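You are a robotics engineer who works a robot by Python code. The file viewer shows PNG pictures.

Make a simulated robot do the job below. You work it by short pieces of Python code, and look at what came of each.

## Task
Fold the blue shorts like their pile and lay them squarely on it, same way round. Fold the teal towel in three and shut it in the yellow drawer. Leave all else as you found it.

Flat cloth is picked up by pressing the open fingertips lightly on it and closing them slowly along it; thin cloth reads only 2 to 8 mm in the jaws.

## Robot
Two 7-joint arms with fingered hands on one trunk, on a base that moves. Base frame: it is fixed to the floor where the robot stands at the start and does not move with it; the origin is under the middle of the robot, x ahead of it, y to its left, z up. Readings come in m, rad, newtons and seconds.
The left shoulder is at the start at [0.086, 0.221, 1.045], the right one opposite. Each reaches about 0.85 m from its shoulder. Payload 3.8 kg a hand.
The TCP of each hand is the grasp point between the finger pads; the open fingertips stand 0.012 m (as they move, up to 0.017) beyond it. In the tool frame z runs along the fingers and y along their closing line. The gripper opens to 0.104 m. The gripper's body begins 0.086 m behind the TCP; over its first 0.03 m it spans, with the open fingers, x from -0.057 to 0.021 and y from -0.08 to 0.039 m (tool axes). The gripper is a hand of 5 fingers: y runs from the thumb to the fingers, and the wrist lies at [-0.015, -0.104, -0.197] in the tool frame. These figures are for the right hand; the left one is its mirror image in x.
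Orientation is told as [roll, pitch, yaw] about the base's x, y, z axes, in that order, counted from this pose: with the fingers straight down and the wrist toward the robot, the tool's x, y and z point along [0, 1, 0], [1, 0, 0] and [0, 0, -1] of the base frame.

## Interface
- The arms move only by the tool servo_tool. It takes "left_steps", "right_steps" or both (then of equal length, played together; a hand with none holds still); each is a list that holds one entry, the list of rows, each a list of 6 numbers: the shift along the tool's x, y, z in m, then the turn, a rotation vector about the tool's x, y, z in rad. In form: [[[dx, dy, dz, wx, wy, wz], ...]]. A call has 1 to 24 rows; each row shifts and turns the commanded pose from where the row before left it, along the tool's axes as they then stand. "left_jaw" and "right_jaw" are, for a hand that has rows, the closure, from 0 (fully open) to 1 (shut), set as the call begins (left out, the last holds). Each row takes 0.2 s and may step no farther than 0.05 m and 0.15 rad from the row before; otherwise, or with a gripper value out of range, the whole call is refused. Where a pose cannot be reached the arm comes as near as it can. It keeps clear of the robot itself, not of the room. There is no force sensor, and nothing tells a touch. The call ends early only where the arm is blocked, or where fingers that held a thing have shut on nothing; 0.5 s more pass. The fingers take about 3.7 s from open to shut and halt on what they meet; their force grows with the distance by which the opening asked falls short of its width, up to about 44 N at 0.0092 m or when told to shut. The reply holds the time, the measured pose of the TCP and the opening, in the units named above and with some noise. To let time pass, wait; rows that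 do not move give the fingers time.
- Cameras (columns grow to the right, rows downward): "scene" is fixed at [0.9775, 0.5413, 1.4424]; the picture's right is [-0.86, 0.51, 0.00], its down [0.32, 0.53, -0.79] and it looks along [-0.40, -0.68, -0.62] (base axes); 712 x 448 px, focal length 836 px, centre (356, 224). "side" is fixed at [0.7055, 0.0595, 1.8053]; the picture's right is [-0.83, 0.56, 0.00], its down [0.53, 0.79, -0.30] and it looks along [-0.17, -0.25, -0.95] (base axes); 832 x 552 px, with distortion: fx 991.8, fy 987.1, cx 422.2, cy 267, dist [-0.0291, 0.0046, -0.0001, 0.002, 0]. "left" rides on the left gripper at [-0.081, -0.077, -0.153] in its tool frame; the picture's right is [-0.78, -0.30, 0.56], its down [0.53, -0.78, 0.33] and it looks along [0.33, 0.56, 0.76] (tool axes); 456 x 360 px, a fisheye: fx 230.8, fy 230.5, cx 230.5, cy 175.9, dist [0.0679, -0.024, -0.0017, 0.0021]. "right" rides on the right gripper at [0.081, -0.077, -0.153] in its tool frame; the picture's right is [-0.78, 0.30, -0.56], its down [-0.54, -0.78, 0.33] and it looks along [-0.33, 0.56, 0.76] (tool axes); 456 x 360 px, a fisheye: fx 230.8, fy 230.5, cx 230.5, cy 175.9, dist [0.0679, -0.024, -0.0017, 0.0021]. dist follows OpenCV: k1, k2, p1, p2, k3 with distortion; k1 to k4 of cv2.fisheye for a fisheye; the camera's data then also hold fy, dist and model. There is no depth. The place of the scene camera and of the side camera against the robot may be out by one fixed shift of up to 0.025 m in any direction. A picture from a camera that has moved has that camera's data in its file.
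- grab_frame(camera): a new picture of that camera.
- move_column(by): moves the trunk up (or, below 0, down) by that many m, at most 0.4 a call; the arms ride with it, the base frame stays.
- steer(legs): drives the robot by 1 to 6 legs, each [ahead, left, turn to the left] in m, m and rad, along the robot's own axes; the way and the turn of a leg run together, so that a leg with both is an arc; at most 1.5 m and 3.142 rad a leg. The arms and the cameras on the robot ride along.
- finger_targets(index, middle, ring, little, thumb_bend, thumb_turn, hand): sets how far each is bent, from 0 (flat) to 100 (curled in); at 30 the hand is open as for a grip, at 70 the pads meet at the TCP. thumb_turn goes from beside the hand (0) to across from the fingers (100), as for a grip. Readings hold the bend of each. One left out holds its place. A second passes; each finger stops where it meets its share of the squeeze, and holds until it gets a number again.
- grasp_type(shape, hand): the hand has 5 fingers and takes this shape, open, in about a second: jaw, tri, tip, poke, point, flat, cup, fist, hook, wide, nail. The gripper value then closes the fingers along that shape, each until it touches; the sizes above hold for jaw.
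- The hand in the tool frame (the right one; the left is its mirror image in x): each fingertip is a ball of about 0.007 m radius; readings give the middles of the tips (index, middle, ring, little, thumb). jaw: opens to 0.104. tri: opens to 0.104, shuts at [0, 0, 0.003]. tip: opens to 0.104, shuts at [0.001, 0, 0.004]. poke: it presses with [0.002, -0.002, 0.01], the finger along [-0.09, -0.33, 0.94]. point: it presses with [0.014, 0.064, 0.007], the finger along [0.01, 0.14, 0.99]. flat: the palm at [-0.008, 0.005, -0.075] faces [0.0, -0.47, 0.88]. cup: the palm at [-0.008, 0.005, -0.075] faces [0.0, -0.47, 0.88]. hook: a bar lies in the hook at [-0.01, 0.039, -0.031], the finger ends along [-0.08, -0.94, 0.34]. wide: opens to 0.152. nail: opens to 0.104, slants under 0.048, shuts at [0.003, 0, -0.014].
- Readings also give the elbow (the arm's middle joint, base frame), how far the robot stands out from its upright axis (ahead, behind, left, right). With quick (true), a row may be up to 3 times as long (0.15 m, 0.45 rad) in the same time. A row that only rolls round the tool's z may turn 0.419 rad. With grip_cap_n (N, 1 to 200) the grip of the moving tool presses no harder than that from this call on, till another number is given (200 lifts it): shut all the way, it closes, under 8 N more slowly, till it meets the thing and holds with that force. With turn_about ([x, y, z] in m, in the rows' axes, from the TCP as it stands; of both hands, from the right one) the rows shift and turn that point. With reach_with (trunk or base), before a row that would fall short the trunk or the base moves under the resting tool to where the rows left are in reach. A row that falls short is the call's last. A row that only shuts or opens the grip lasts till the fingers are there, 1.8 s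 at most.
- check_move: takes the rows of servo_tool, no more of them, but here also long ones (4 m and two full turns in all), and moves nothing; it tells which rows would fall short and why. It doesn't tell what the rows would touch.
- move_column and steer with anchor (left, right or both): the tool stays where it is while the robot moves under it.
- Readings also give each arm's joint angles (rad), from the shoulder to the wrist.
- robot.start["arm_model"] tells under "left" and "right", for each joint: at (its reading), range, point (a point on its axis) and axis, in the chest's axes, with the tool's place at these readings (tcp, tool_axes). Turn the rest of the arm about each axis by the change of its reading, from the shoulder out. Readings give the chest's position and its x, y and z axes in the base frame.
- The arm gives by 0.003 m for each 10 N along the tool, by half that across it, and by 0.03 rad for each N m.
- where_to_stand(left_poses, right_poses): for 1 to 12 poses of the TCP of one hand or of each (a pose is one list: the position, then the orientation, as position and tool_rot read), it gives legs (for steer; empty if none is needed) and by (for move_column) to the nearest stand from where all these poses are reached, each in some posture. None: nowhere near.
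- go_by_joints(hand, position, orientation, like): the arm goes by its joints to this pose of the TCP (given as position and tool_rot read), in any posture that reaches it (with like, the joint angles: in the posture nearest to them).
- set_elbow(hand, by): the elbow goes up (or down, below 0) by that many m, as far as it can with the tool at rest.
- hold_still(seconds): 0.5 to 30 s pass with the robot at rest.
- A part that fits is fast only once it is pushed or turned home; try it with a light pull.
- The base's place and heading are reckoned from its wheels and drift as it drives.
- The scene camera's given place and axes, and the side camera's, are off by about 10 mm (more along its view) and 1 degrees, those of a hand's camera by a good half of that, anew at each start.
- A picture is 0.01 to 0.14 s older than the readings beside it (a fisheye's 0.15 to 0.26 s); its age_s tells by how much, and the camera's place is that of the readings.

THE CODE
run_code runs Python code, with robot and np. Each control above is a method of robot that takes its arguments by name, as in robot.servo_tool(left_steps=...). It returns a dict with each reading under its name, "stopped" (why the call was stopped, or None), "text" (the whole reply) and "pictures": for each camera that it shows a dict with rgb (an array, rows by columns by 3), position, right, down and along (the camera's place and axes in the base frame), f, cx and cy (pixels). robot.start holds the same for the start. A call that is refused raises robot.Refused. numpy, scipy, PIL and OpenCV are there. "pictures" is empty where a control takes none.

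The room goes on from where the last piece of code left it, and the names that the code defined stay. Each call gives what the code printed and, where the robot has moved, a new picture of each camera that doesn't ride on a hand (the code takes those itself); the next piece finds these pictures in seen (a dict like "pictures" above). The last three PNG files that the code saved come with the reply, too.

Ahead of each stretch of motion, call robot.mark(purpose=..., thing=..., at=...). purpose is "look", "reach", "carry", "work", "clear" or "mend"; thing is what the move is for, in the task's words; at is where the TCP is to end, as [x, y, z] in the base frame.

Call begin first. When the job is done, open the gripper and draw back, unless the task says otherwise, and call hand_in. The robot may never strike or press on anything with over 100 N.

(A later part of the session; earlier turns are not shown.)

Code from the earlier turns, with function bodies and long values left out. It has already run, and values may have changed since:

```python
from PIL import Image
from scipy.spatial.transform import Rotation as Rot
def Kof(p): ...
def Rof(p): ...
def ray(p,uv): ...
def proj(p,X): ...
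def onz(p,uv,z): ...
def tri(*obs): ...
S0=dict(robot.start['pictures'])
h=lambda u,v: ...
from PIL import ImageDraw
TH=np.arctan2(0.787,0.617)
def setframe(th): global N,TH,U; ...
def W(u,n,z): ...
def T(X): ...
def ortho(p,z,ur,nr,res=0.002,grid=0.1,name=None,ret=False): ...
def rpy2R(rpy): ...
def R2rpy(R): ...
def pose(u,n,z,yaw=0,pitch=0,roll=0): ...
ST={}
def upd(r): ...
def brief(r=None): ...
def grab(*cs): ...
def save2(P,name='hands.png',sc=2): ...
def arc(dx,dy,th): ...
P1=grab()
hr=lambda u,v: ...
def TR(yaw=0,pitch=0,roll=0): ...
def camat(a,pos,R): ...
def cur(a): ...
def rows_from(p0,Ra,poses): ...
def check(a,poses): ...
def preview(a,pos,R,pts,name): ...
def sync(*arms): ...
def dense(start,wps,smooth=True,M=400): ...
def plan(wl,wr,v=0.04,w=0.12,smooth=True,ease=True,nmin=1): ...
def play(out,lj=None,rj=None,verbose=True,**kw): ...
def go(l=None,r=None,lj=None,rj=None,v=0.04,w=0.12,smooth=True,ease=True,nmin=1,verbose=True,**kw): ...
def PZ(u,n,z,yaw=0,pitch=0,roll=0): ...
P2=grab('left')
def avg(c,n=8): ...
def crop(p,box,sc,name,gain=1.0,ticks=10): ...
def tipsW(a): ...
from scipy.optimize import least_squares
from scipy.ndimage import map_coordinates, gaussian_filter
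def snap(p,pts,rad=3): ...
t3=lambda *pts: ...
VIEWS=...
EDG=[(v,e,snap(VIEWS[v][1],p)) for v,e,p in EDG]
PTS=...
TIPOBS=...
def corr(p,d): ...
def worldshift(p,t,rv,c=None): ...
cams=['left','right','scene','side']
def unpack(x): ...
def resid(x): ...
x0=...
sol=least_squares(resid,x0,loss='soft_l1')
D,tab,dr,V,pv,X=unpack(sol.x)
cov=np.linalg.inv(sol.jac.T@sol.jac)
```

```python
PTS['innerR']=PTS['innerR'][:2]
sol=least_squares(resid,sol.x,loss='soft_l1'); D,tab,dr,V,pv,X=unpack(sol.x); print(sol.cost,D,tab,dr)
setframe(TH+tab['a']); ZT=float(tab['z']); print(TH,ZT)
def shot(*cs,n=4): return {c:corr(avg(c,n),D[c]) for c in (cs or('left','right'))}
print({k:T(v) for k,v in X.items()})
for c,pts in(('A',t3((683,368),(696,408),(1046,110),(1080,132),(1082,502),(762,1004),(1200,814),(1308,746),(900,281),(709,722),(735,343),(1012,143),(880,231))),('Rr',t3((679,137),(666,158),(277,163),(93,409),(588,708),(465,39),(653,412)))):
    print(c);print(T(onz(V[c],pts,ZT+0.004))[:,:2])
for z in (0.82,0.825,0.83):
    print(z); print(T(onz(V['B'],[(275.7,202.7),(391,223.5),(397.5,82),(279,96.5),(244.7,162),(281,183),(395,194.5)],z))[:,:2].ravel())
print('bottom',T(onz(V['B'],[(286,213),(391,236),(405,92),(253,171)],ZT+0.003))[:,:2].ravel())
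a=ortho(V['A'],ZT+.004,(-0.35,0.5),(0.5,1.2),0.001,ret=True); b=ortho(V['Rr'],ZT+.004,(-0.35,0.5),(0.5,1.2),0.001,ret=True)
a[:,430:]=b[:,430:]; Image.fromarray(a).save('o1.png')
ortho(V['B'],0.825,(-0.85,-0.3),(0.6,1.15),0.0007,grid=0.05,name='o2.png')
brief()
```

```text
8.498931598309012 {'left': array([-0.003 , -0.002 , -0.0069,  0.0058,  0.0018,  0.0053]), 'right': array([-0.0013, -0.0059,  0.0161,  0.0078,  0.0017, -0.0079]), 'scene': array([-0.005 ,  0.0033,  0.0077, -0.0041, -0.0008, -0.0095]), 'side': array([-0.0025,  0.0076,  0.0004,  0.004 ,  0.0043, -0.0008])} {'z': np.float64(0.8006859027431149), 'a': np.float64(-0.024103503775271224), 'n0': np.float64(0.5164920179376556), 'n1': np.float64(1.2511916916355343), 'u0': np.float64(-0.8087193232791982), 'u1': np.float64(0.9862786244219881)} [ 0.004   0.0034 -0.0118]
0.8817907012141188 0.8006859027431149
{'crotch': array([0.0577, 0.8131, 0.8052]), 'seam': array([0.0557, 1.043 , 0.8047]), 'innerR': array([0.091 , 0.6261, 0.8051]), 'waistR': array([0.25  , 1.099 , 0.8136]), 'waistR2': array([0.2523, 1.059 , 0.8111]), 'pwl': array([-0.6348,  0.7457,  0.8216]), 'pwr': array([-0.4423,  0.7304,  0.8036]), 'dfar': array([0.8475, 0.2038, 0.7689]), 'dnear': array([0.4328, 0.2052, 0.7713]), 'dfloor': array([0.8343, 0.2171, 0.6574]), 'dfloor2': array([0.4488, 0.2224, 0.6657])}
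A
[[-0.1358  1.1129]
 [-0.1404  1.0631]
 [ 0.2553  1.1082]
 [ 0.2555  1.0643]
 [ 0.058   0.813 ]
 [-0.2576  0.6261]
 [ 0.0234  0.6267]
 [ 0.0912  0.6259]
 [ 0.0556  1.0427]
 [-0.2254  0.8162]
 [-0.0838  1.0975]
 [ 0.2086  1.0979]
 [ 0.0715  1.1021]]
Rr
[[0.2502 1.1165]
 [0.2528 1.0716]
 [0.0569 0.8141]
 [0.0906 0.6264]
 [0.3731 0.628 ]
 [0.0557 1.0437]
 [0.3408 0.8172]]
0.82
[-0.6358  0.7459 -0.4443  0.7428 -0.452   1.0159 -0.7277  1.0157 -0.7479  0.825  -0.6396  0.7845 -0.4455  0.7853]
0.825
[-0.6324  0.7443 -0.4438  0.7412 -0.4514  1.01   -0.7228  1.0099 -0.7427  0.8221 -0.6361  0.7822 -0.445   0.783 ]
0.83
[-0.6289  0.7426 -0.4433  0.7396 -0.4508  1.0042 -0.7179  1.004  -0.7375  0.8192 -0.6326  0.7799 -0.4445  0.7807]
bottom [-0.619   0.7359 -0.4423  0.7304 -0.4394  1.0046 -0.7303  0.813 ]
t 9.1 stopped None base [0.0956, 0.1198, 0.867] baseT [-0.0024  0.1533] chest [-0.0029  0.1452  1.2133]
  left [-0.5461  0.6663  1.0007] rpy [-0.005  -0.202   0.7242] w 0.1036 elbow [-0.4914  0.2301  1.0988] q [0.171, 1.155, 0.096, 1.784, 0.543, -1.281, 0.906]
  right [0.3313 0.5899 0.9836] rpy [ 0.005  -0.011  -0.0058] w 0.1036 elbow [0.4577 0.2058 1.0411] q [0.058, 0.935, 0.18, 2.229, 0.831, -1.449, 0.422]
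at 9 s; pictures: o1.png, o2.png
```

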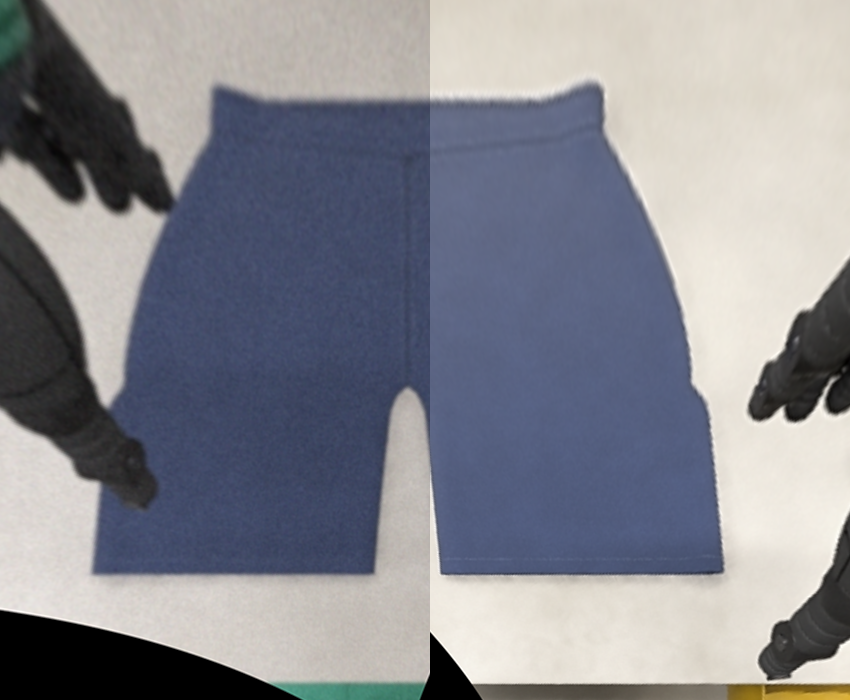

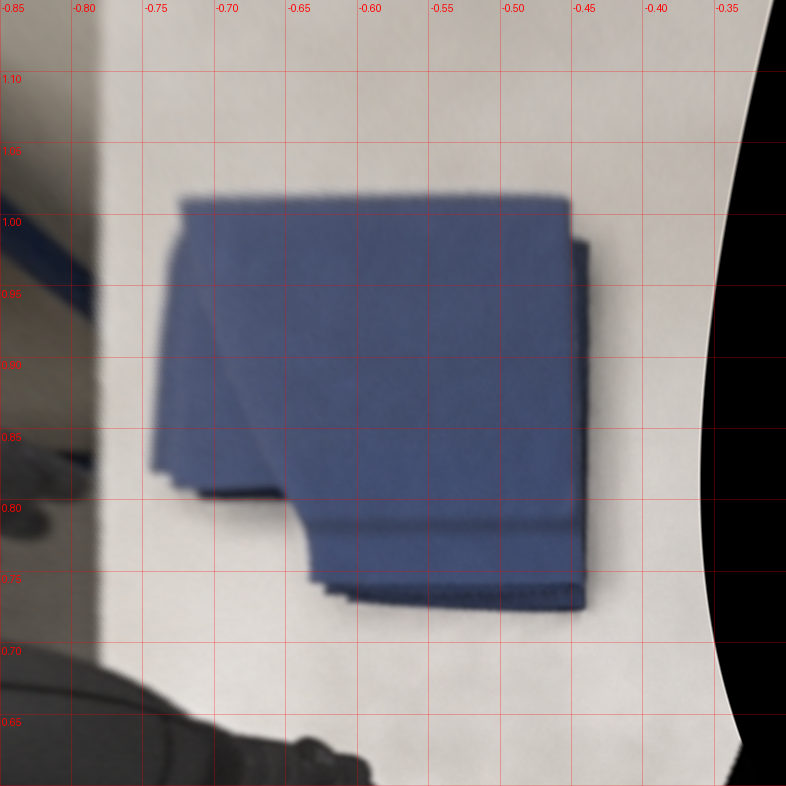

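```python
F=dict(seen)
crop(F['scene'],(540,0,712,448),3,'a.png',1.8,20); crop(F['side'],(560,150,832,552),3,'b.png',1.6,20)
```

```text
at 9 s; pictures: a.png, b.png
```

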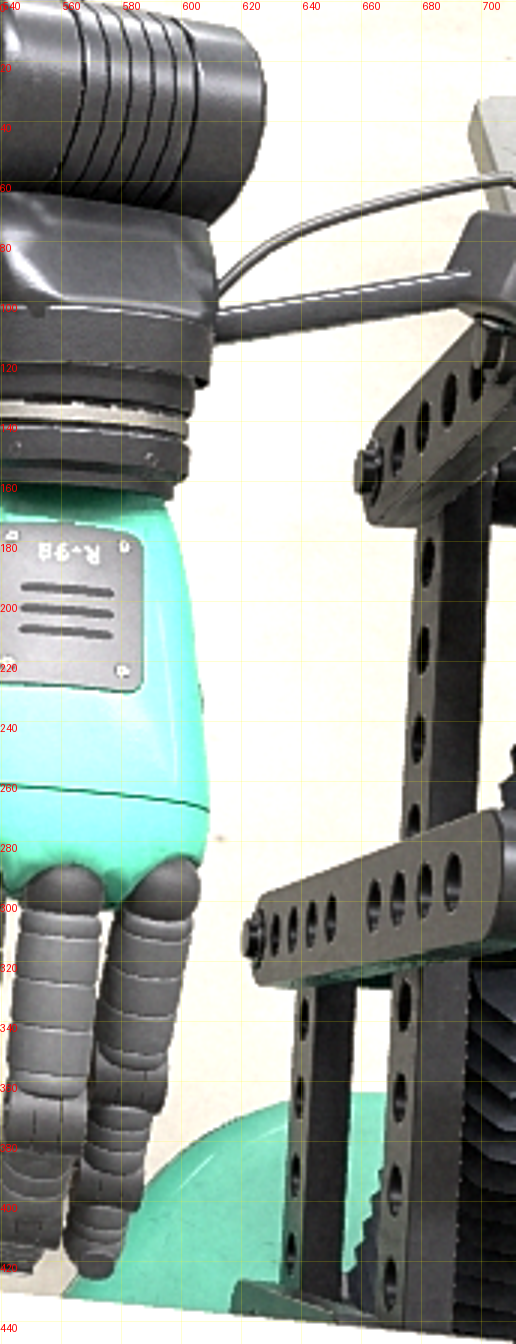

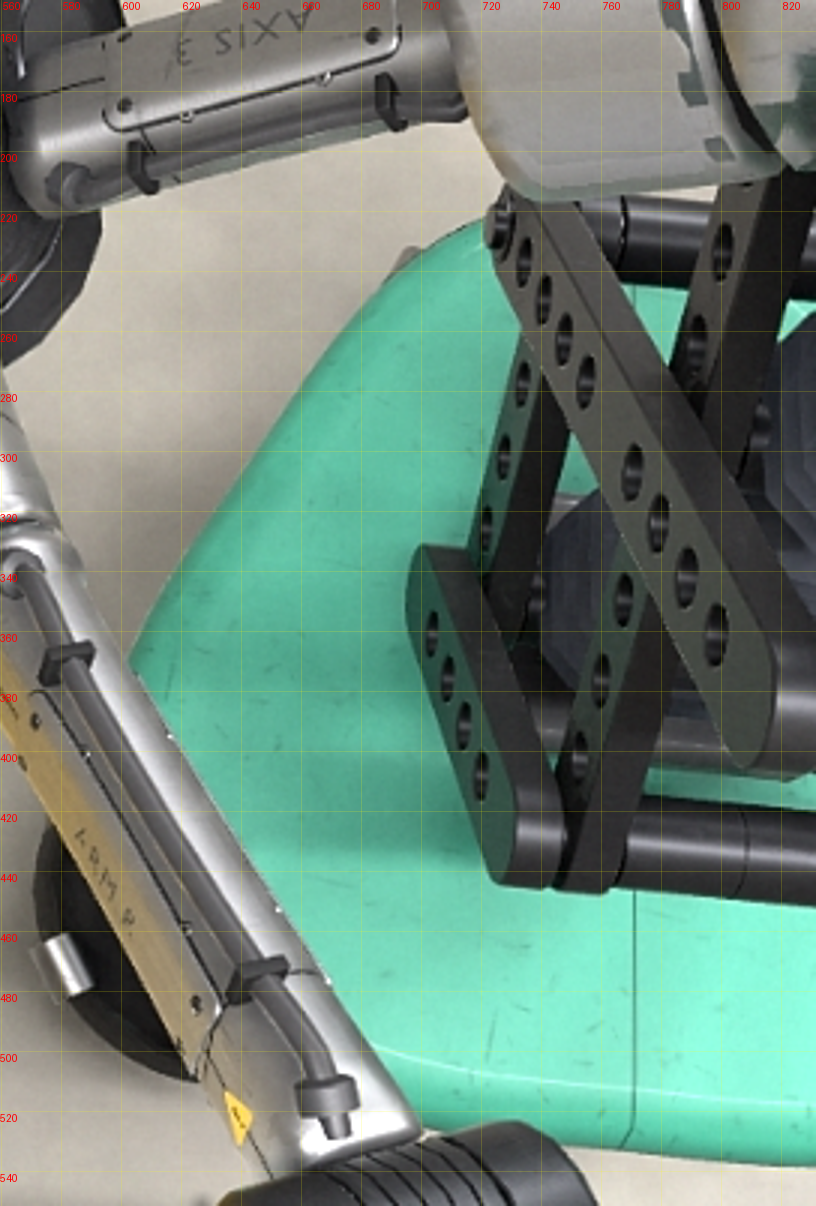

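```python
Sc,Sd=V['scene'],V['side']
def inrobot(X):
    x,y,hd=ST['robot x, y, heading']; return Rot.from_euler('z',-hd).apply(np.array(X)-[x,y,0])
for a,b in [((662,156),(725,225)),((624,311),(697,350)),((690,293),(720,408)),((672,250),(798,361)),((689,133),(742,250))]:
    X,e=tri((Sc,a),(Sd,b)); print(inrobot(X),e)
for z in (0.5,0.6,0.7,0.8,0.9): print(z,inrobot(onz(Sd,[(810,405),(727,444)],z)).ravel())
for z in (0.1,0.2,0.3): print(z,inrobot(onz(Sd,[(770,533),(572,445),(620,508)],z)).ravel())
AM=robot.start['arm_model']
def fk(a,q,full=False):
    m=AM[a]; R=np.eye(3); t=np.zeros(3); pts=[]; axs=[]
    for i in range(7):
        p=R@np.array(m['point'][i])+t; ax=R@np.array(m['axis'][i]); pts.append(p); axs.append(ax)
        Ri=Rot.from_rotvec(ax*(q[i]-m['at'][i])).as_matrix(); R=Ri@R; t=Ri@(t-p)+p
    P=R@np.array(m['tcp'])+t; Rt=R@np.array(m['tool_axes']).T
    return (P,Rt,np.array(pts),np.array(axs)) if full else (P,Rt)
def chest(): return np.array(ST['chest position']),np.array(ST['chest axes']).T
for a in('left','right'):
    P,Rt=fk(a,ST[a+'_joint angles']); c,C=chest(); print(c+C@P-cur(a)[0],Rot.from_matrix(C@Rt@cur(a)[1].T).as_rotvec())
```

```text
[-0.0059 -0.2153  0.873 ] [0.0352, 0.0352]
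[ 0.0795 -0.2158  0.6956] [0.0154, 0.0154]
[ 0.1693 -0.1985  0.8109] [0.037, 0.037]
[ 0.1149 -0.1708  0.8317] [0.0049, 0.0049]
[ 0.0427 -0.2114  0.935 ] [0.0405, 0.0405]
0.5 [ 0.0907 -0.0317  0.5     0.1532 -0.1402  0.5   ]
0.6 [ 0.111  -0.0686  0.6     0.1687 -0.1688  0.6   ]
0.7 [ 0.1313 -0.1055  0.7     0.1843 -0.1973  0.7   ]
0.8 [ 0.1517 -0.1424  0.8     0.1998 -0.2259  0.8   ]
0.9 [ 0.172  -0.1793  0.9     0.2153 -0.2545  0.9   ]
0.1 [ 0.2324  0.0476  0.1     0.1194 -0.2885  0.1     0.2165 -0.2024  0.1   ]
0.2 [ 0.2396  0.0147  0.2     0.1333 -0.3017  0.2     0.2246 -0.2206  0.2   ]
0.3 [ 0.2468 -0.0182  0.3     0.1471 -0.3148  0.3     0.2328 -0.2389  0.3   ]
[ 0.0009 -0.0004  0.0001] [ 0.0001 -0.0031 -0.0024]
[-0.0002  0.0002  0.0009] [ 0.0026 -0.0005  0.0009]
at 9 s; pictures: none, as the robot has not moved
```

```python
for a,b in [((624,311),(725,225)),((650,305),(755,276)),((690,293),(798,361)),((641,338),(734,278)),((674,335),(767,350))]:
    X,e=tri((Sc,a),(Sd,b)); print(inrobot(X),e)
for yy in (-0.1,-0.13,-0.16):
    for uv in [(662,156),(697,120),(672,250),(708,290),(700,40)]:
        d=ray(Sc,uv)[0]; o=inrobot(Sc['position']); e=inrobot(Sc['position']+d)-o; print((o+e*(yy-o[1])/e[1]).round(3),end=' ')
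    print()
```

```text
[-0.1603 -0.1386  0.4798] [0.0025, 0.0025]
[-0.0488 -0.134   0.5979] [0.0015, 0.0015]
[ 0.0948 -0.1356  0.7511] [0.0011, 0.0011]
[-0.0744 -0.1294  0.5049] [0.0054, 0.0054]
[ 0.0583 -0.1298  0.6439] [0.0052, 0.0052]
[-0.307 -0.1    0.691] [-0.179 -0.1    0.833] [-0.126 -0.1    0.642] [ 0.054 -0.1    0.724] [-0.266 -0.1    0.913] 
[-0.194 -0.13   0.761] [-0.078 -0.13   0.89 ] [-0.03  -0.13   0.717] [ 0.133 -0.13   0.791] [-0.157 -0.13   0.962] 
[-0.082 -0.16   0.831] [ 0.022 -0.16   0.947] [ 0.066 -0.16   0.792] [ 0.211 -0.16   0.858] [-0.048 -0.16   1.011]
at 9 s; pictures: none, as the robot has not moved
```

```python
crop(S0['scene'],(480,0,712,448),3,'a.png',1.8,20); crop(S0['side'],(560,0,832,420),3,'b.png',1.6,20)
for a,b in [((607,225),(718,190)),((585,338),(675,250))]:
    print(tri((S0['scene'],a),(S0['side'],b)))
```

```text
(array([ 0.142 , -0.1198,  0.663 ]), [0.0019, 0.0019])
(array([ 0.1337, -0.1186,  0.4172]), [0.0029, 0.0029])
at 9 s; pictures: a.png, b.png
```

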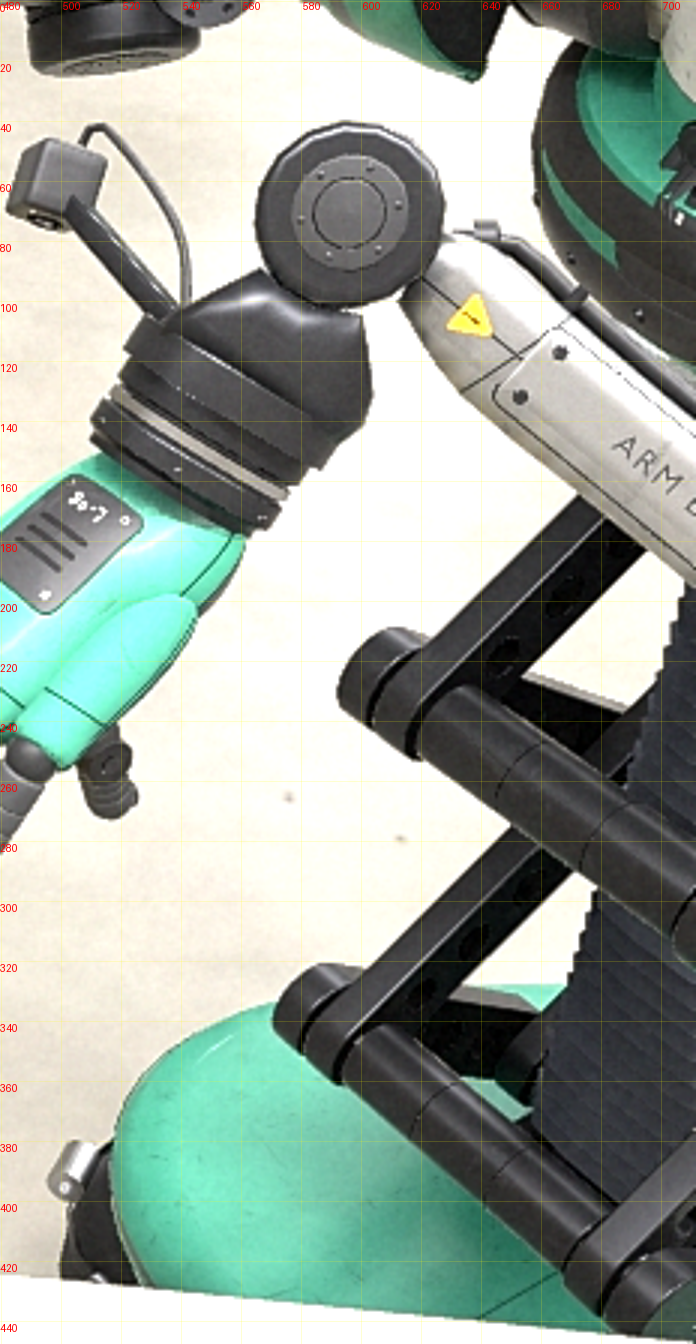

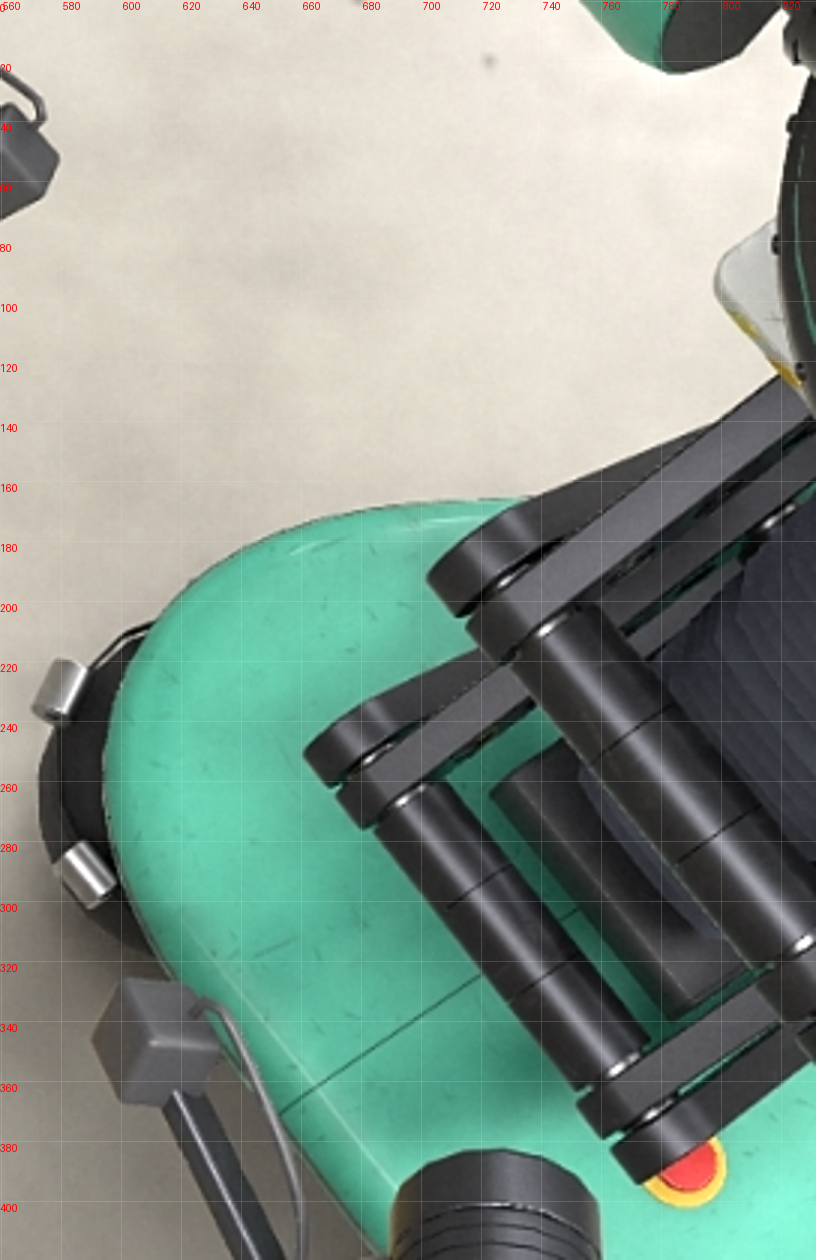

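```python
def chest_at(u,n,phi,hh):
    f=(hh-1.055)/(1.2135-1.055); x=0.046+f*(-0.0074-0.046); pit=0.269+f*(0.079-0.269)
    Rz=Rot.from_euler('z',TH+phi).as_matrix()
    return W(u,n,0)+Rz@np.array([x,0,hh]), Rz@Rot.from_euler('y',pit).as_matrix()
def rod(ax,t):
    K=np.array([[0,-ax[2],ax[1]],[ax[2],0,-ax[0]],[-ax[1],ax[0],0]]); return np.eye(3)+np.sin(t)*K+(1-np.cos(t))*K@K
AMn={a:{k:np.array(v,float) for k,v in AM[a].items()} for a in AM}
for a in AMn: AMn[a]['axis']/=np.linalg.norm(AMn[a]['axis'],axis=1,keepdims=True)
def fk(a,q,full=False):
    m=AMn[a]; R=np.eye(3); t=np.zeros(3); pts=[]; axs=[]
    for i in range(7):
        p=R@m['point'][i]+t; ax=R@m['axis'][i]; pts.append(p); axs.append(ax)
        Ri=rod(ax,q[i]-m['at'][i]); R=Ri@R; t=Ri@(t-p)+p
    P=R@m['tcp']+t; Rt=R@m['tool_axes'].T
    return (P,Rt,np.array(pts),np.array(axs)) if full else (P,Rt)
def wrist(a,P,R): return P+R@np.array([0.015 if a=='left' else -0.015,-0.104,-0.197])
def shoulder(a,ch): return ch[0]+ch[1]@np.array([0.0396,0.221 if a=='left' else -0.221,0])
qq=np.array(ST['left_joint angles']); 
for e in (0.035,0.3,0.5,0.8,2.5):
    qq[3]=e; pts=fk('left',qq,True)[2]; print(e,np.linalg.norm(pts[5]-pts[1]))
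def virt(ch,pose):
    c,C=chest(); M=C@ch[1].T; return (c+M@(pose[0]-ch[0]),M@pose[1])
def oracle(ch,l=None,r=None):
    kw={}
    for a,x in(('left',l),('right',r)):
        if x: kw[a+'_steps']=[rows_from(*cur(a),[virt(ch,p) if ch is not None else p for p in x])]
    t=robot.check_move(**kw)['text']; return '\n'.join(s for s in t.split('\n') if 'fingertips' not in s)
UC=0.0575
def foldpath(s,yl,yr,tl=0,tr=0):
    a=np.pi*s; out=[]
    for d,n,y,tt in((0.175,1.06,yl,tl),(0.29,0.665,yr,tr)):
        R=Rot.from_rotvec(-N*tt*s).as_matrix()@TR(y)
        out.append((W(UC+d*np.cos(a),n,0.815+0.95*d*np.sin(a)),R))
    return out
import time
for (u,n,phi,hh,ss,yl,yr) in [(0.1,0.34,-0.3,1.1,[0,.25,.5],-1.2,1.2),(0.05,0.34,-0.5,1.1,[0,.25,.5],-1.2,1.2),(-0.25,0.34,-0.6,1.1,[.5,.75,1],-1.2,1.2),(-0.3,0.34,-0.6,1.1,[.5,.75,1],-1.2,0.8)]:
    ch=chest_at(u,n,phi,hh); Ps=[foldpath(s,yl,yr) for s in ss]
    print((u,n,phi,hh),[[round(np.linalg.norm(wrist(a,*p[i])-shoulder(a,ch)),3) for p in Ps] for i,a in enumerate(('left','right'))])
    t0=time.time(); print(oracle(ch,[p[0] for p in Ps],[p[1] for p in Ps]),time.time()-t0)
```

```text
0.035 0.621004879518076
0.3 0.6219598922966028
0.5 0.6154788153512047
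0.8 0.5943041426001583
2.5 0.2539296304603267
(0.1, 0.34, -0.3, 1.1) [[np.float64(0.611), np.float64(0.591), np.float64(0.573)], [np.float64(0.332), np.float64(0.323), np.float64(0.398)]]
every row is in reach 0.10245990753173828
(0.05, 0.34, -0.5, 1.1) [[np.float64(0.587), np.float64(0.564), np.float64(0.54)], [np.float64(0.395), np.float64(0.375), np.float64(0.415)]]
every row is in reach 0.1110379695892334
(-0.25, 0.34, -0.6, 1.1) [[np.float64(0.627), np.float64(0.562), np.float64(0.548)], [np.float64(0.458), np.float64(0.387), np.float64(0.391)]]
left hand would fall short: row 1 (row 1: the arm is stretched; short by 0.006 m and 0.017 rad; another posture of the arm reaches the last pose; with reach_with the robot looks for a place from which the rows are in reach) 0.3347322940826416
(-0.3, 0.34, -0.6, 1.1) [[np.float64(0.656), np.float64(0.584), np.float64(0.566)], [np.float64(0.443), np.float64(0.351), np.float64(0.347)]]
left hand would fall short: row 1, 2 (row 1: the arm is stretched; short by 0.044 m and 0.105 rad; another posture of the arm reaches the last pose; with reach_with the robot looks for a place from which the rows are in reach) 0.3474407196044922
at 9 s; pictures: scene, side
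```

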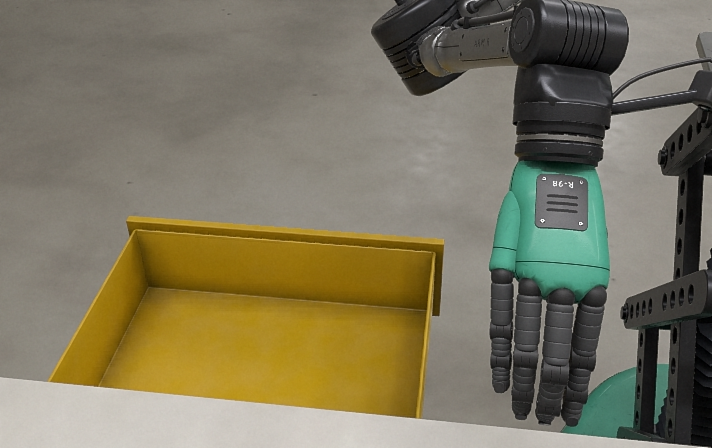

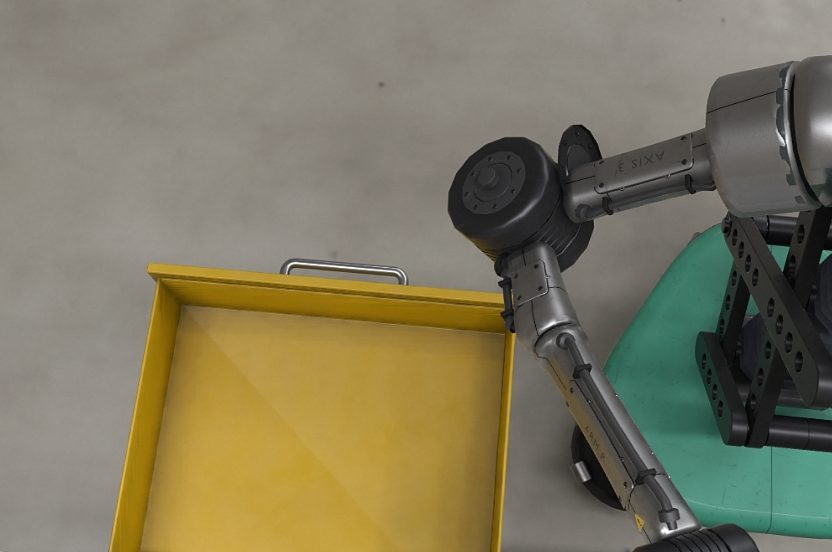

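```python
print(oracle(None,[PZ(0,0.6,1.0)],[PZ(0.02,0.6,1.0)]))
print(oracle(None,None,[PZ(0.0,0.33,1.0,1.2)]))
for (u,n,phi,hh,ss,yl,yr) in [(0.0,0.35,-0.5,1.08,[0,.25,.5,.75,1],-1.2,1.2),(-0.05,0.35,-0.55,1.08,[0,.25,.5,.75,1],-1.2,1.2),(-0.05,0.35,-0.55,1.08,[0,.25,.5,.75,1],-1.2,0.8),(-0.2,0.35,-0.55,1.08,[.5,.75,1],-1.2,1.2),(-0.2,0.35,-0.55,1.08,[.5,.75,1],-1.2,0.8),(-0.15,0.35,-0.5,1.08,[.5,.75,1],-1.2,1.2)]:
    ch=chest_at(u,n,phi,hh); Ps=[foldpath(s,yl,yr) for s in ss]
    print((u,n,phi,hh,yr),[[round(float(np.linalg.norm(wrist(a,*p[i])-shoulder(a,ch))),3) for p in Ps] for i,a in enumerate(('left','right'))])
    print(oracle(ch,[p[0] for p in Ps],[p[1] for p in Ps]))
```

```text
left hand would fall short: row 1 (row 1: the arm would meet the other arm; short by 0.021 m and 0.035 rad; another posture of the arm reaches the last pose; with reach_with the robot looks for a place from which the rows are in reach)
right hand would fall short: row 1 (row 1: the arm would meet the other arm; short by 0.009 m and 0.0 rad; another posture of the arm reaches the last pose; with reach_with the robot looks for a place from which the rows are in reach)
right hand would fall short: row 1 (row 1: joint 4 at its end (1 is at the shoulder); short by 0.302 m and 0.855 rad; the last pose is in reach with the trunk moved by 0.15 m; with reach_with the robot looks for a place from which the rows are in reach)
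(0.0, 0.35, -0.5, 1.08, 1.2) [[0.592, 0.568, 0.537, 0.517, 0.521], [0.401, 0.382, 0.402, 0.451, 0.493]]
right hand would fall short: row 5 (row 5: the arm would meet the other arm; short by 0.085 m and 0.0 rad; no clear posture reaches the last pose from here; it does with the base 0.0 m ahead and 0.1 to the left; it does with the tool turned by [-0.052, 0.262, 0.017] rad about the base axes; with reach_with the robot looks for a place from which the rows are in reach)
(-0.05, 0.35, -0.55, 1.08, 1.2) [[0.606, 0.58, 0.54, 0.51, 0.51], [0.441, 0.413, 0.405, 0.431, 0.464]]
every row is in reach
(-0.05, 0.35, -0.55, 1.08, 0.8) [[0.606, 0.58, 0.54, 0.51, 0.51], [0.401, 0.374, 0.375, 0.411, 0.449]]
right hand would fall short: row 4, 5 (row 4: the arm would meet the robot's body; short by 0.063 m and 0.0 rad; the last pose is in reach with the trunk moved by 0.05 m; with reach_with the robot looks for a place from which the rows are in reach)
(-0.2, 0.35, -0.55, 1.08, 1.2) [[0.6, 0.54, 0.525], [0.426, 0.375, 0.381]]
every row is in reach
(-0.2, 0.35, -0.55, 1.08, 0.8) [[0.6, 0.54, 0.525], [0.391, 0.345, 0.356]]
every row is in reach
(-0.15, 0.35, -0.5, 1.08, 1.2) [[0.587, 0.535, 0.524], [0.403, 0.379, 0.396]]
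every row is in reach
at 9 s; pictures: scene, side
```

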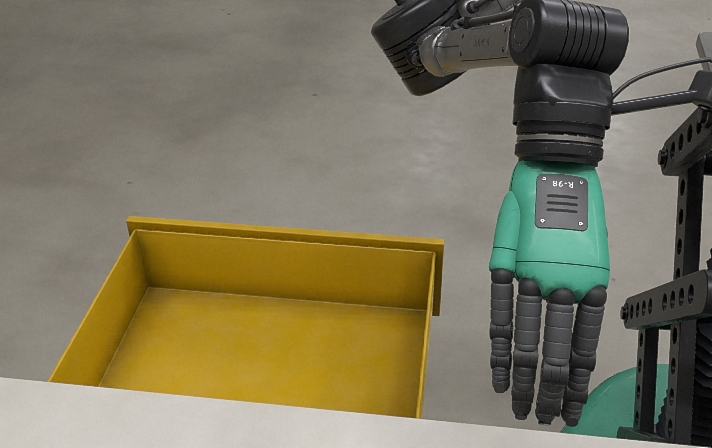

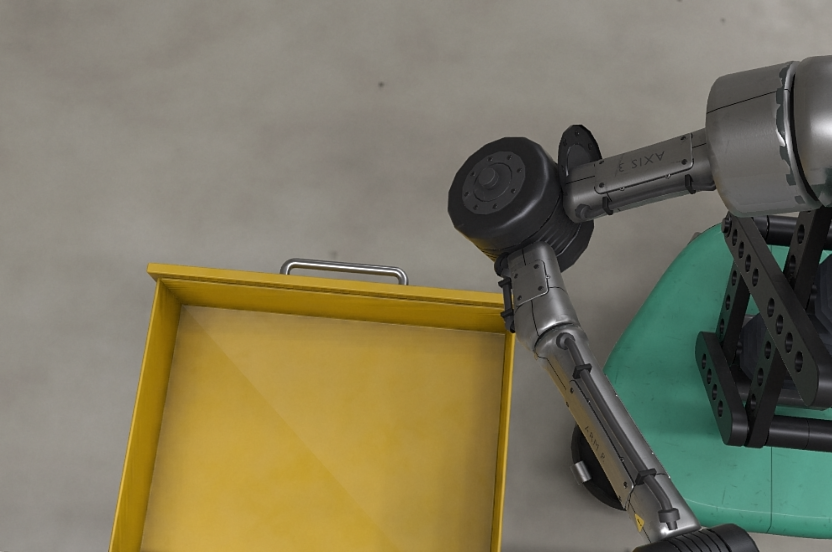

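```python
p=V['S0r']; crop(p,(0,0,330,120),4,'a.png',1.5,20)
print(T(p['position']))
for uv in [(0,20),(27,18),(245,35),(275,2),(228,2),(255,33)]:
    d=T(ray(p,uv)[0]); o=T(p['position']); print(uv,[(o+d*(nn-o[1])/d[1]).round(2) for nn in(0.55,0.9,1.2)])
p=V['S0l']; print(T(p['position']))
for uv in t3((700,690),(727,690),(595,1060),(622,1060),(812,230),(838,230)):
    d=T(ray(p,uv)[0]); o=T(p['position']); print(np.round(uv),(o+d*(0.5165-o[1])/d[1]).round(3))
crop(p,(180,150,340,360),5,'b.png',2.0,20)
```

```text
[0.452  0.0437 0.974 ]
(0, 20) [array([0.37, 0.55, 0.63]), array([0.31, 0.9 , 0.39]), array([0.26, 1.2 , 0.19])]
(27, 18) [array([0.43, 0.55, 0.62]), array([0.42, 0.9 , 0.38]), array([0.4 , 1.2 , 0.18])]
(245, 35) [array([1.11, 0.55, 0.6 ]), array([1.57, 0.9 , 0.35]), array([1.96, 1.2 , 0.13])]
(275, 2) [array([1.11, 0.55, 0.77]), array([1.57, 0.9 , 0.63]), array([1.97, 1.2 , 0.51])]
(228, 2) [array([0.95, 0.55, 0.71]), array([1.29, 0.9 , 0.54]), array([1.58, 1.2 , 0.38])]
(255, 33) [array([1.15, 0.55, 0.62]), array([1.64, 0.9 , 0.38]), array([2.05, 1.2 , 0.18])]
[0.3928 0.3309 1.065 ]
[233. 230.] [0.394 0.516 0.798]
[242. 230.] [0.398 0.516 0.775]
[198. 353.] [0.203 0.516 0.798]
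[207. 353.] [0.196 0.516 0.776]
[270.  76.] [0.654 0.516 0.803]
[279.  76.] [0.676 0.516 0.776]
at 9 s; pictures: a.png, b.png
```

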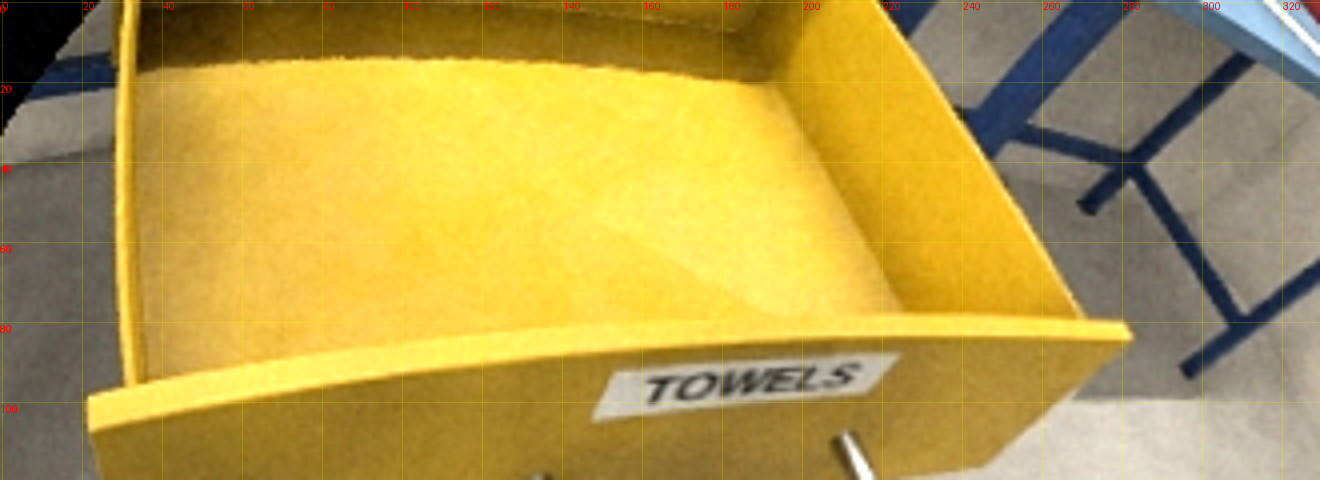

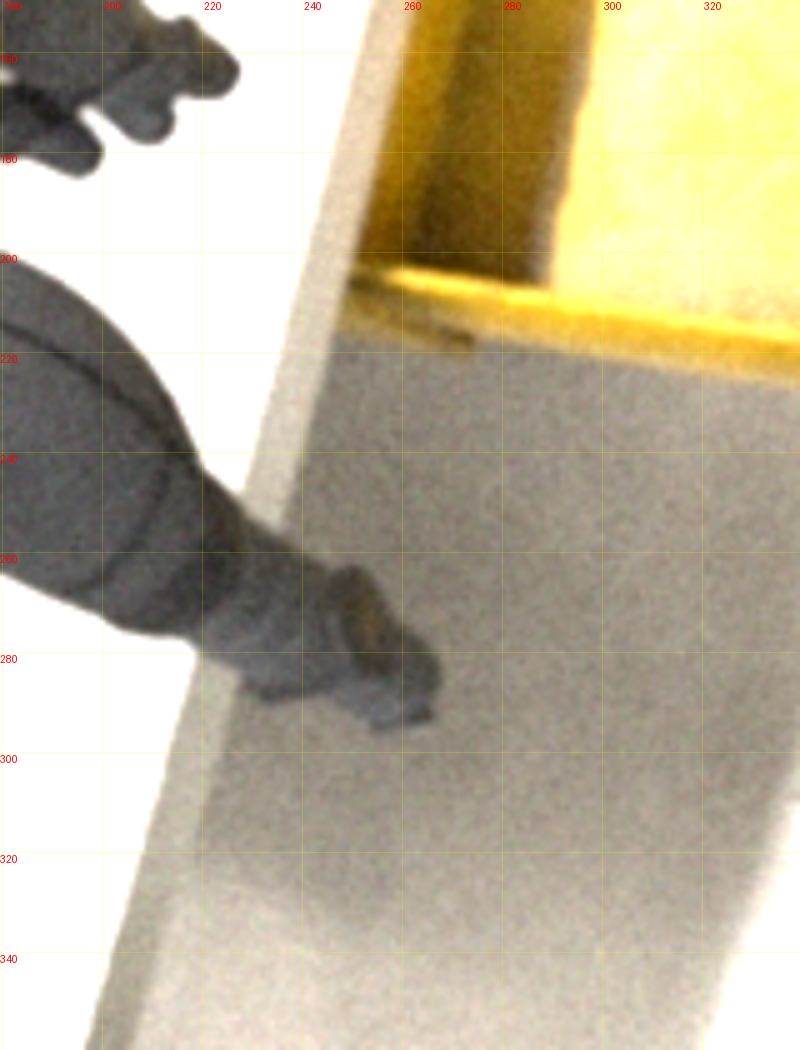

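```python
def base_T():
    x,y,hd=ST['robot x, y, heading']; t=T([x,y,0]); return t[0],t[1],hd-TH
def leg_to(u,n,phi):
    x,y,hd=ST['robot x, y, heading']; d=Rot.from_euler('z',-hd).apply(W(u,n,0)-[x,y,0]); return arc(d[0],d[1],TH+phi-hd)
robot.mark(purpose='reach',thing='blue shorts',at=list(W(0.34,0.66,0.81)))
r=upd(robot.move_column(by=-0.145,anchor='both')); brief()
lg=leg_to(-0.055,0.34,-0.57); print(lg)
r=upd(robot.steer(legs=[lg])); brief(); print(base_T(),ST['chest axes'],ST['stands out']); sync()
P3=shot(); save2(P3)
ortho(P3['left'],ZT+.004,(-0.5,1.0),(0.4,1.3),0.0015,name='o1.png');ortho(P3['right'],ZT+.004,(-0.5,1.0),(0.4,1.3),0.0015,name='o2.png')
```

```text
t 11.9 stopped None base [0.0956, 0.1198, 0.867] baseT [-0.0024  0.1533] chest [-0.0024  0.1974  1.0606]
  left [-0.546   0.6668  1.0018] rpy [-0.002  -0.204   0.7262] w 0.1036 elbow [-0.5104  0.2724  1.0031] q [0.354, 1.356, 0.424, 1.888, 0.829, -1.573, 0.798]
  right [0.3311 0.5896 0.9848] rpy [ 0.002  -0.012  -0.0018] w 0.1036 elbow [0.4925 0.2878 0.9588] q [0.559, 1.173, 0.332, 2.302, 1.26, -1.773, 0.557]
[0.165774635407336, 0.10557334895520444, -0.5552092987858811]
t 14.2 stopped None base [0.1695, 0.2967, 0.327] baseT [-0.0578  0.3368] chest [-0.034   0.3755  1.0606]
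  left [-0.2543  1.0591  0.9998] rpy [ 0.     -0.202   0.1772] w 0.1036 elbow [-0.4294  0.7036  1.0029] q [0.353, 1.354, 0.422, 1.888, 0.827, -1.571, 0.799]
  right [0.4547 0.5378 0.9833] rpy [ 0.003  -0.01   -0.5488] w 0.1036 elbow [0.4352 0.1953 0.9579] q [0.555, 1.169, 0.332, 2.302, 1.258, -1.772, 0.557]
(np.float64(-0.05779952624769782), np.float64(0.33677938589756606), np.float64(-0.5547907012141189)) [[0.9154, 0.3084, -0.2586], [-0.3193, 0.9477, -0.0002], [0.245, 0.0828, 0.966]] [0.57, 0.38, 0.63, 0.57]
at 14 s; pictures: scene, side, hands.png, o1.png, o2.png
```

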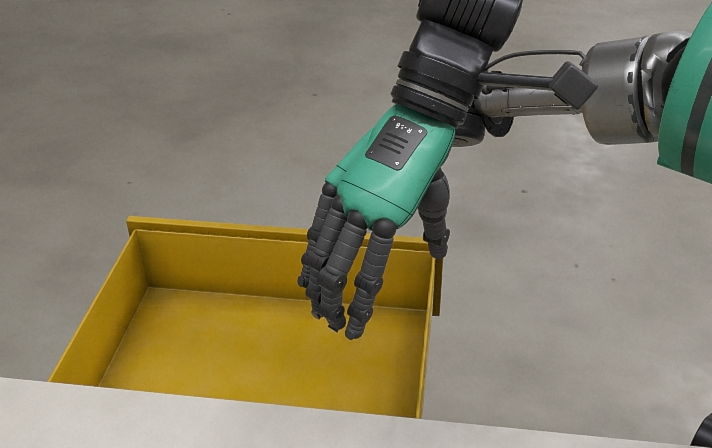

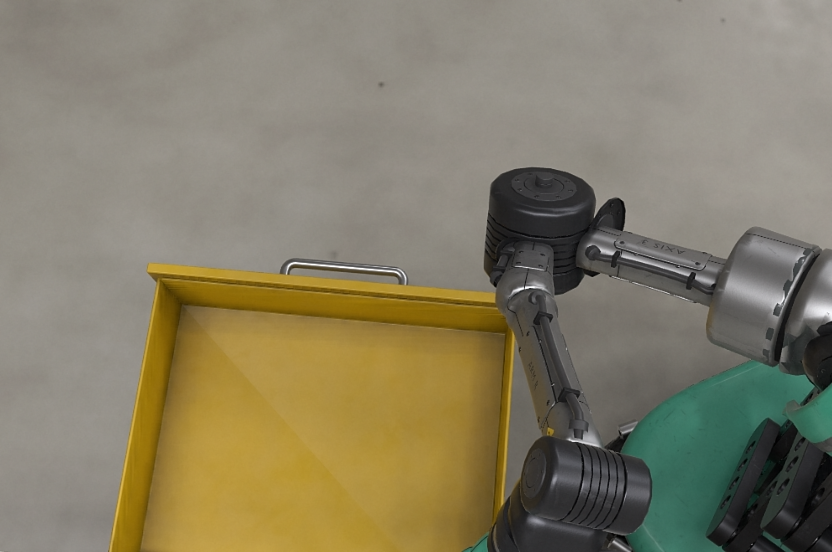

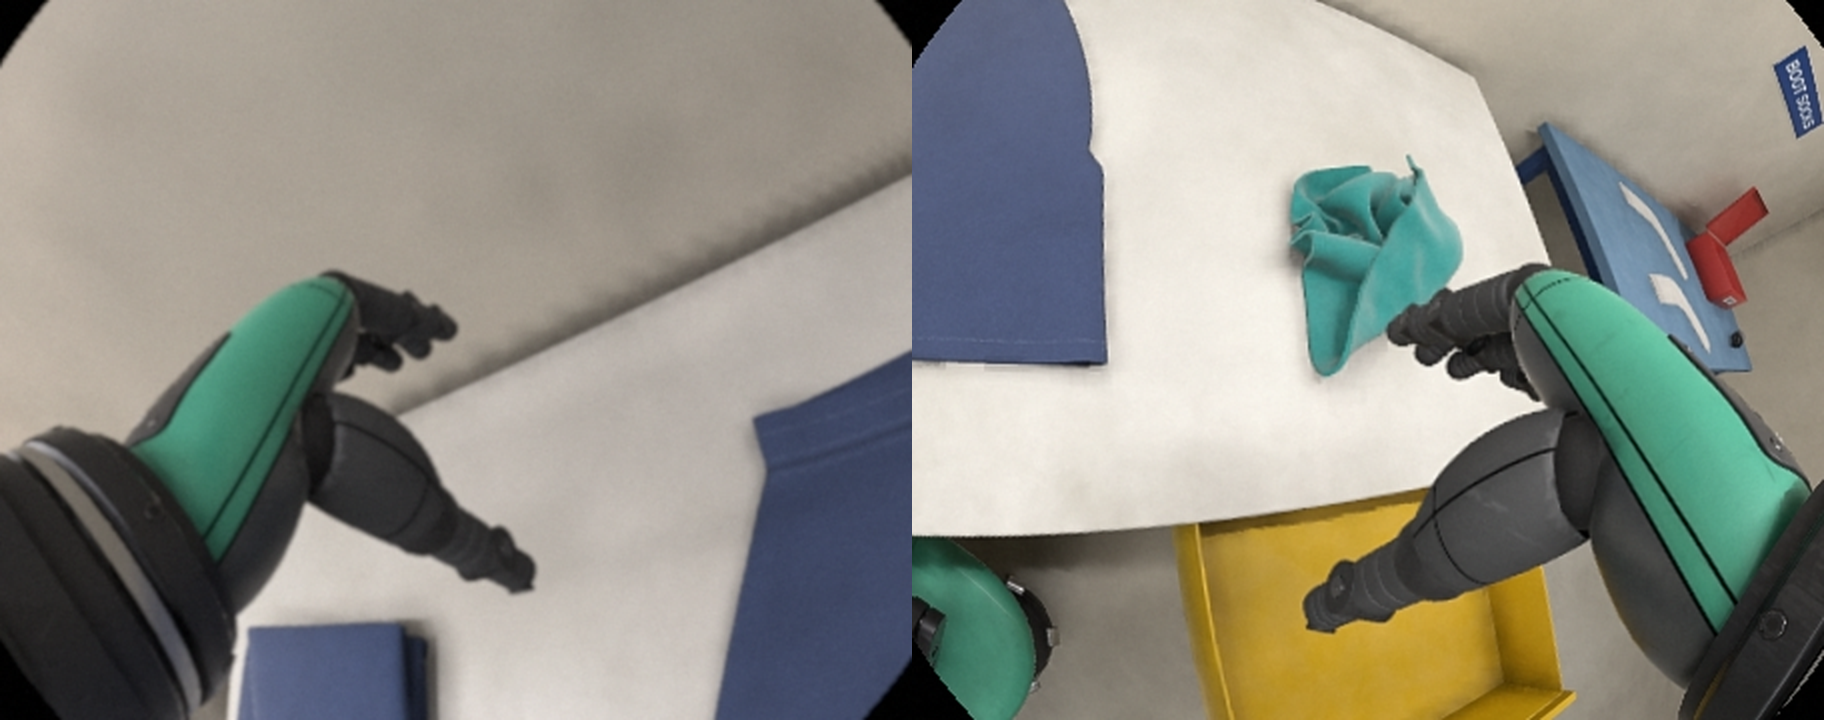

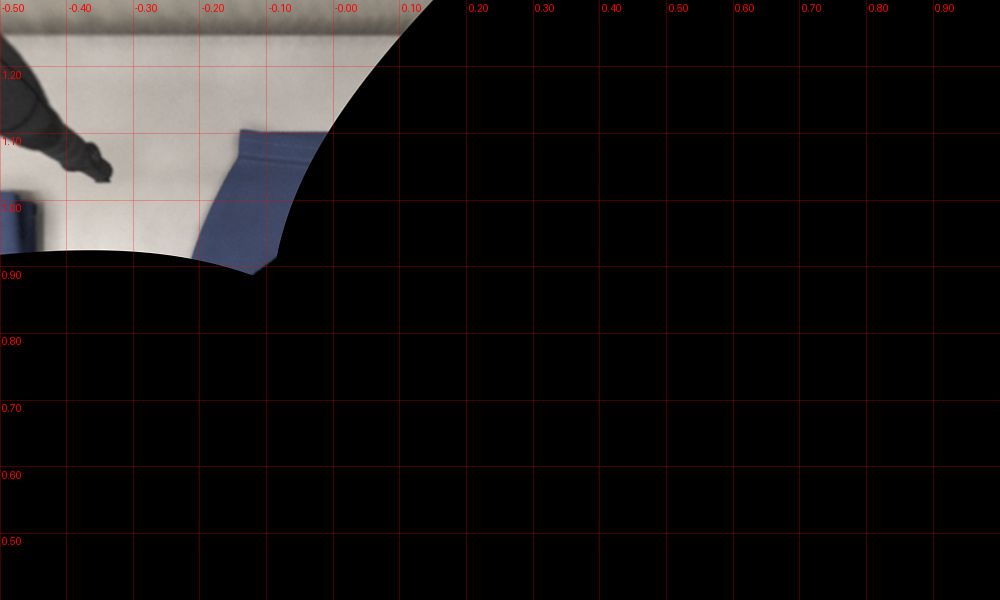

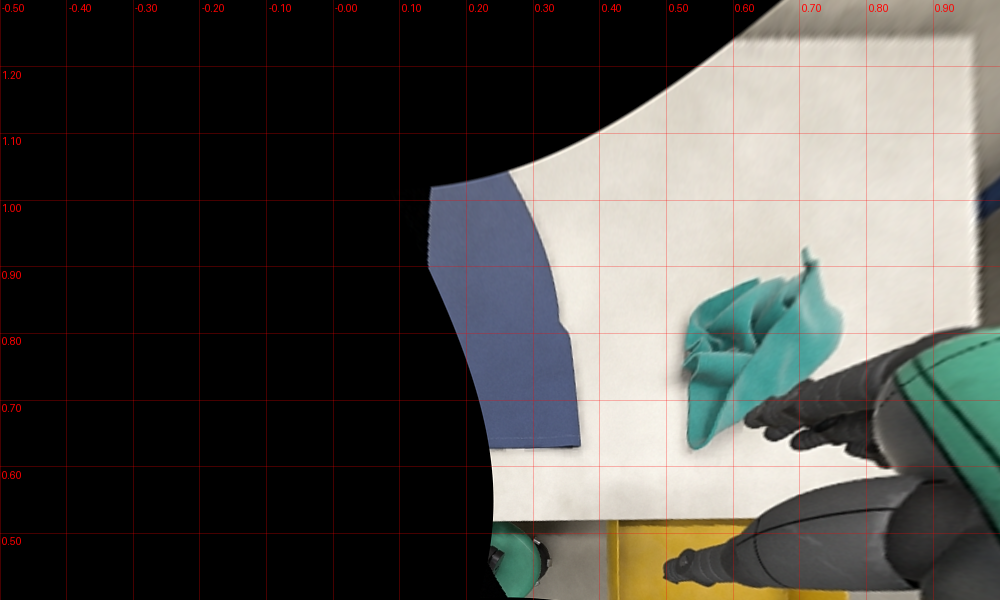

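```python
crop(P3['right'],(0,60,120,200),7,'a.png',1.3,20); crop(P3['right'],(180,65,290,200),7,'b.png',1.3,20)
YL,YR=-1.25,1.25
gl=(0.222,1.058); gr=(0.342,0.658)
def arcposes(dl,dr_,ss,tl=0,tr=0,nl=1.05,nr=0.668,z0=0.815,k=0.95):
    Lp=[];Rp=[]
    for s in ss:
        a=np.pi*s
        Lp.append((W(UC+dl*np.cos(a),nl,z0+k*dl*np.sin(a)),Rot.from_rotvec(-N*tl*s).as_matrix()@TR(YL)))
        Rp.append((W(UC+dr_*np.cos(a),nr,z0+k*dr_*np.sin(a)),Rot.from_rotvec(-N*tr*s).as_matrix()@TR(YR)))
    return Lp,Rp
for tl,tr in((0,0),(0.6,0),(0.9,0.3),(0.9,0.6),(0.9,0.9)):
    Lp,Rp=arcposes(0.16,0.28,np.linspace(0.1,1,10),tl,tr)
    print(tl,tr,oracle(None,[PZ(*gl,0.86,YL),PZ(*gl,0.815,YL)]+Lp,[PZ(*gr,0.86,YR),PZ(*gr,0.815,YR)]+Rp))
print(T(Rot.from_rotvec(-N*0.6).apply([0,0,-1])))
```

```text
0 0 every row is in reach
0.6 0 every row is in reach
0.9 0.3 right hand would fall short: row 11, 12 (row 11: joint 2 at its end (1 is at the shoulder); short by 0.029 m and 0.017 rad; no clear posture reaches the last pose from here; it does with the base -0.071 m ahead and 0.071 to the left; it does with the tool turned by [0.07, 0.244, -0.035] rad about the base axes; with reach_with the robot looks for a place from which the rows are in reach)
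0.9 0.6 right hand would fall short: row 10, 11, 12 (row 10: joint 2 at its end (1 is at the shoulder); short by 0.02 m and 0.017 rad; no clear posture reaches the last pose from here; it does with the base 0.0 m ahead and 0.1 to the left and the trunk moved by 0.15; with reach_with the robot looks for a place from which the rows are in reach)
0.9 0.9 right hand would fall short: row 10, 11, 12 (row 10: the arm would meet the robot's body; short by 0.075 m and 0.087 rad; no clear posture reaches the last pose from here; it does with the base -0.141 m ahead and 0.141 to the left; with reach_with the robot looks for a place from which the rows are in reach)
[ 0.5646 -0.     -0.8253]
at 14 s; pictures: scene, side, a.png, b.png
```

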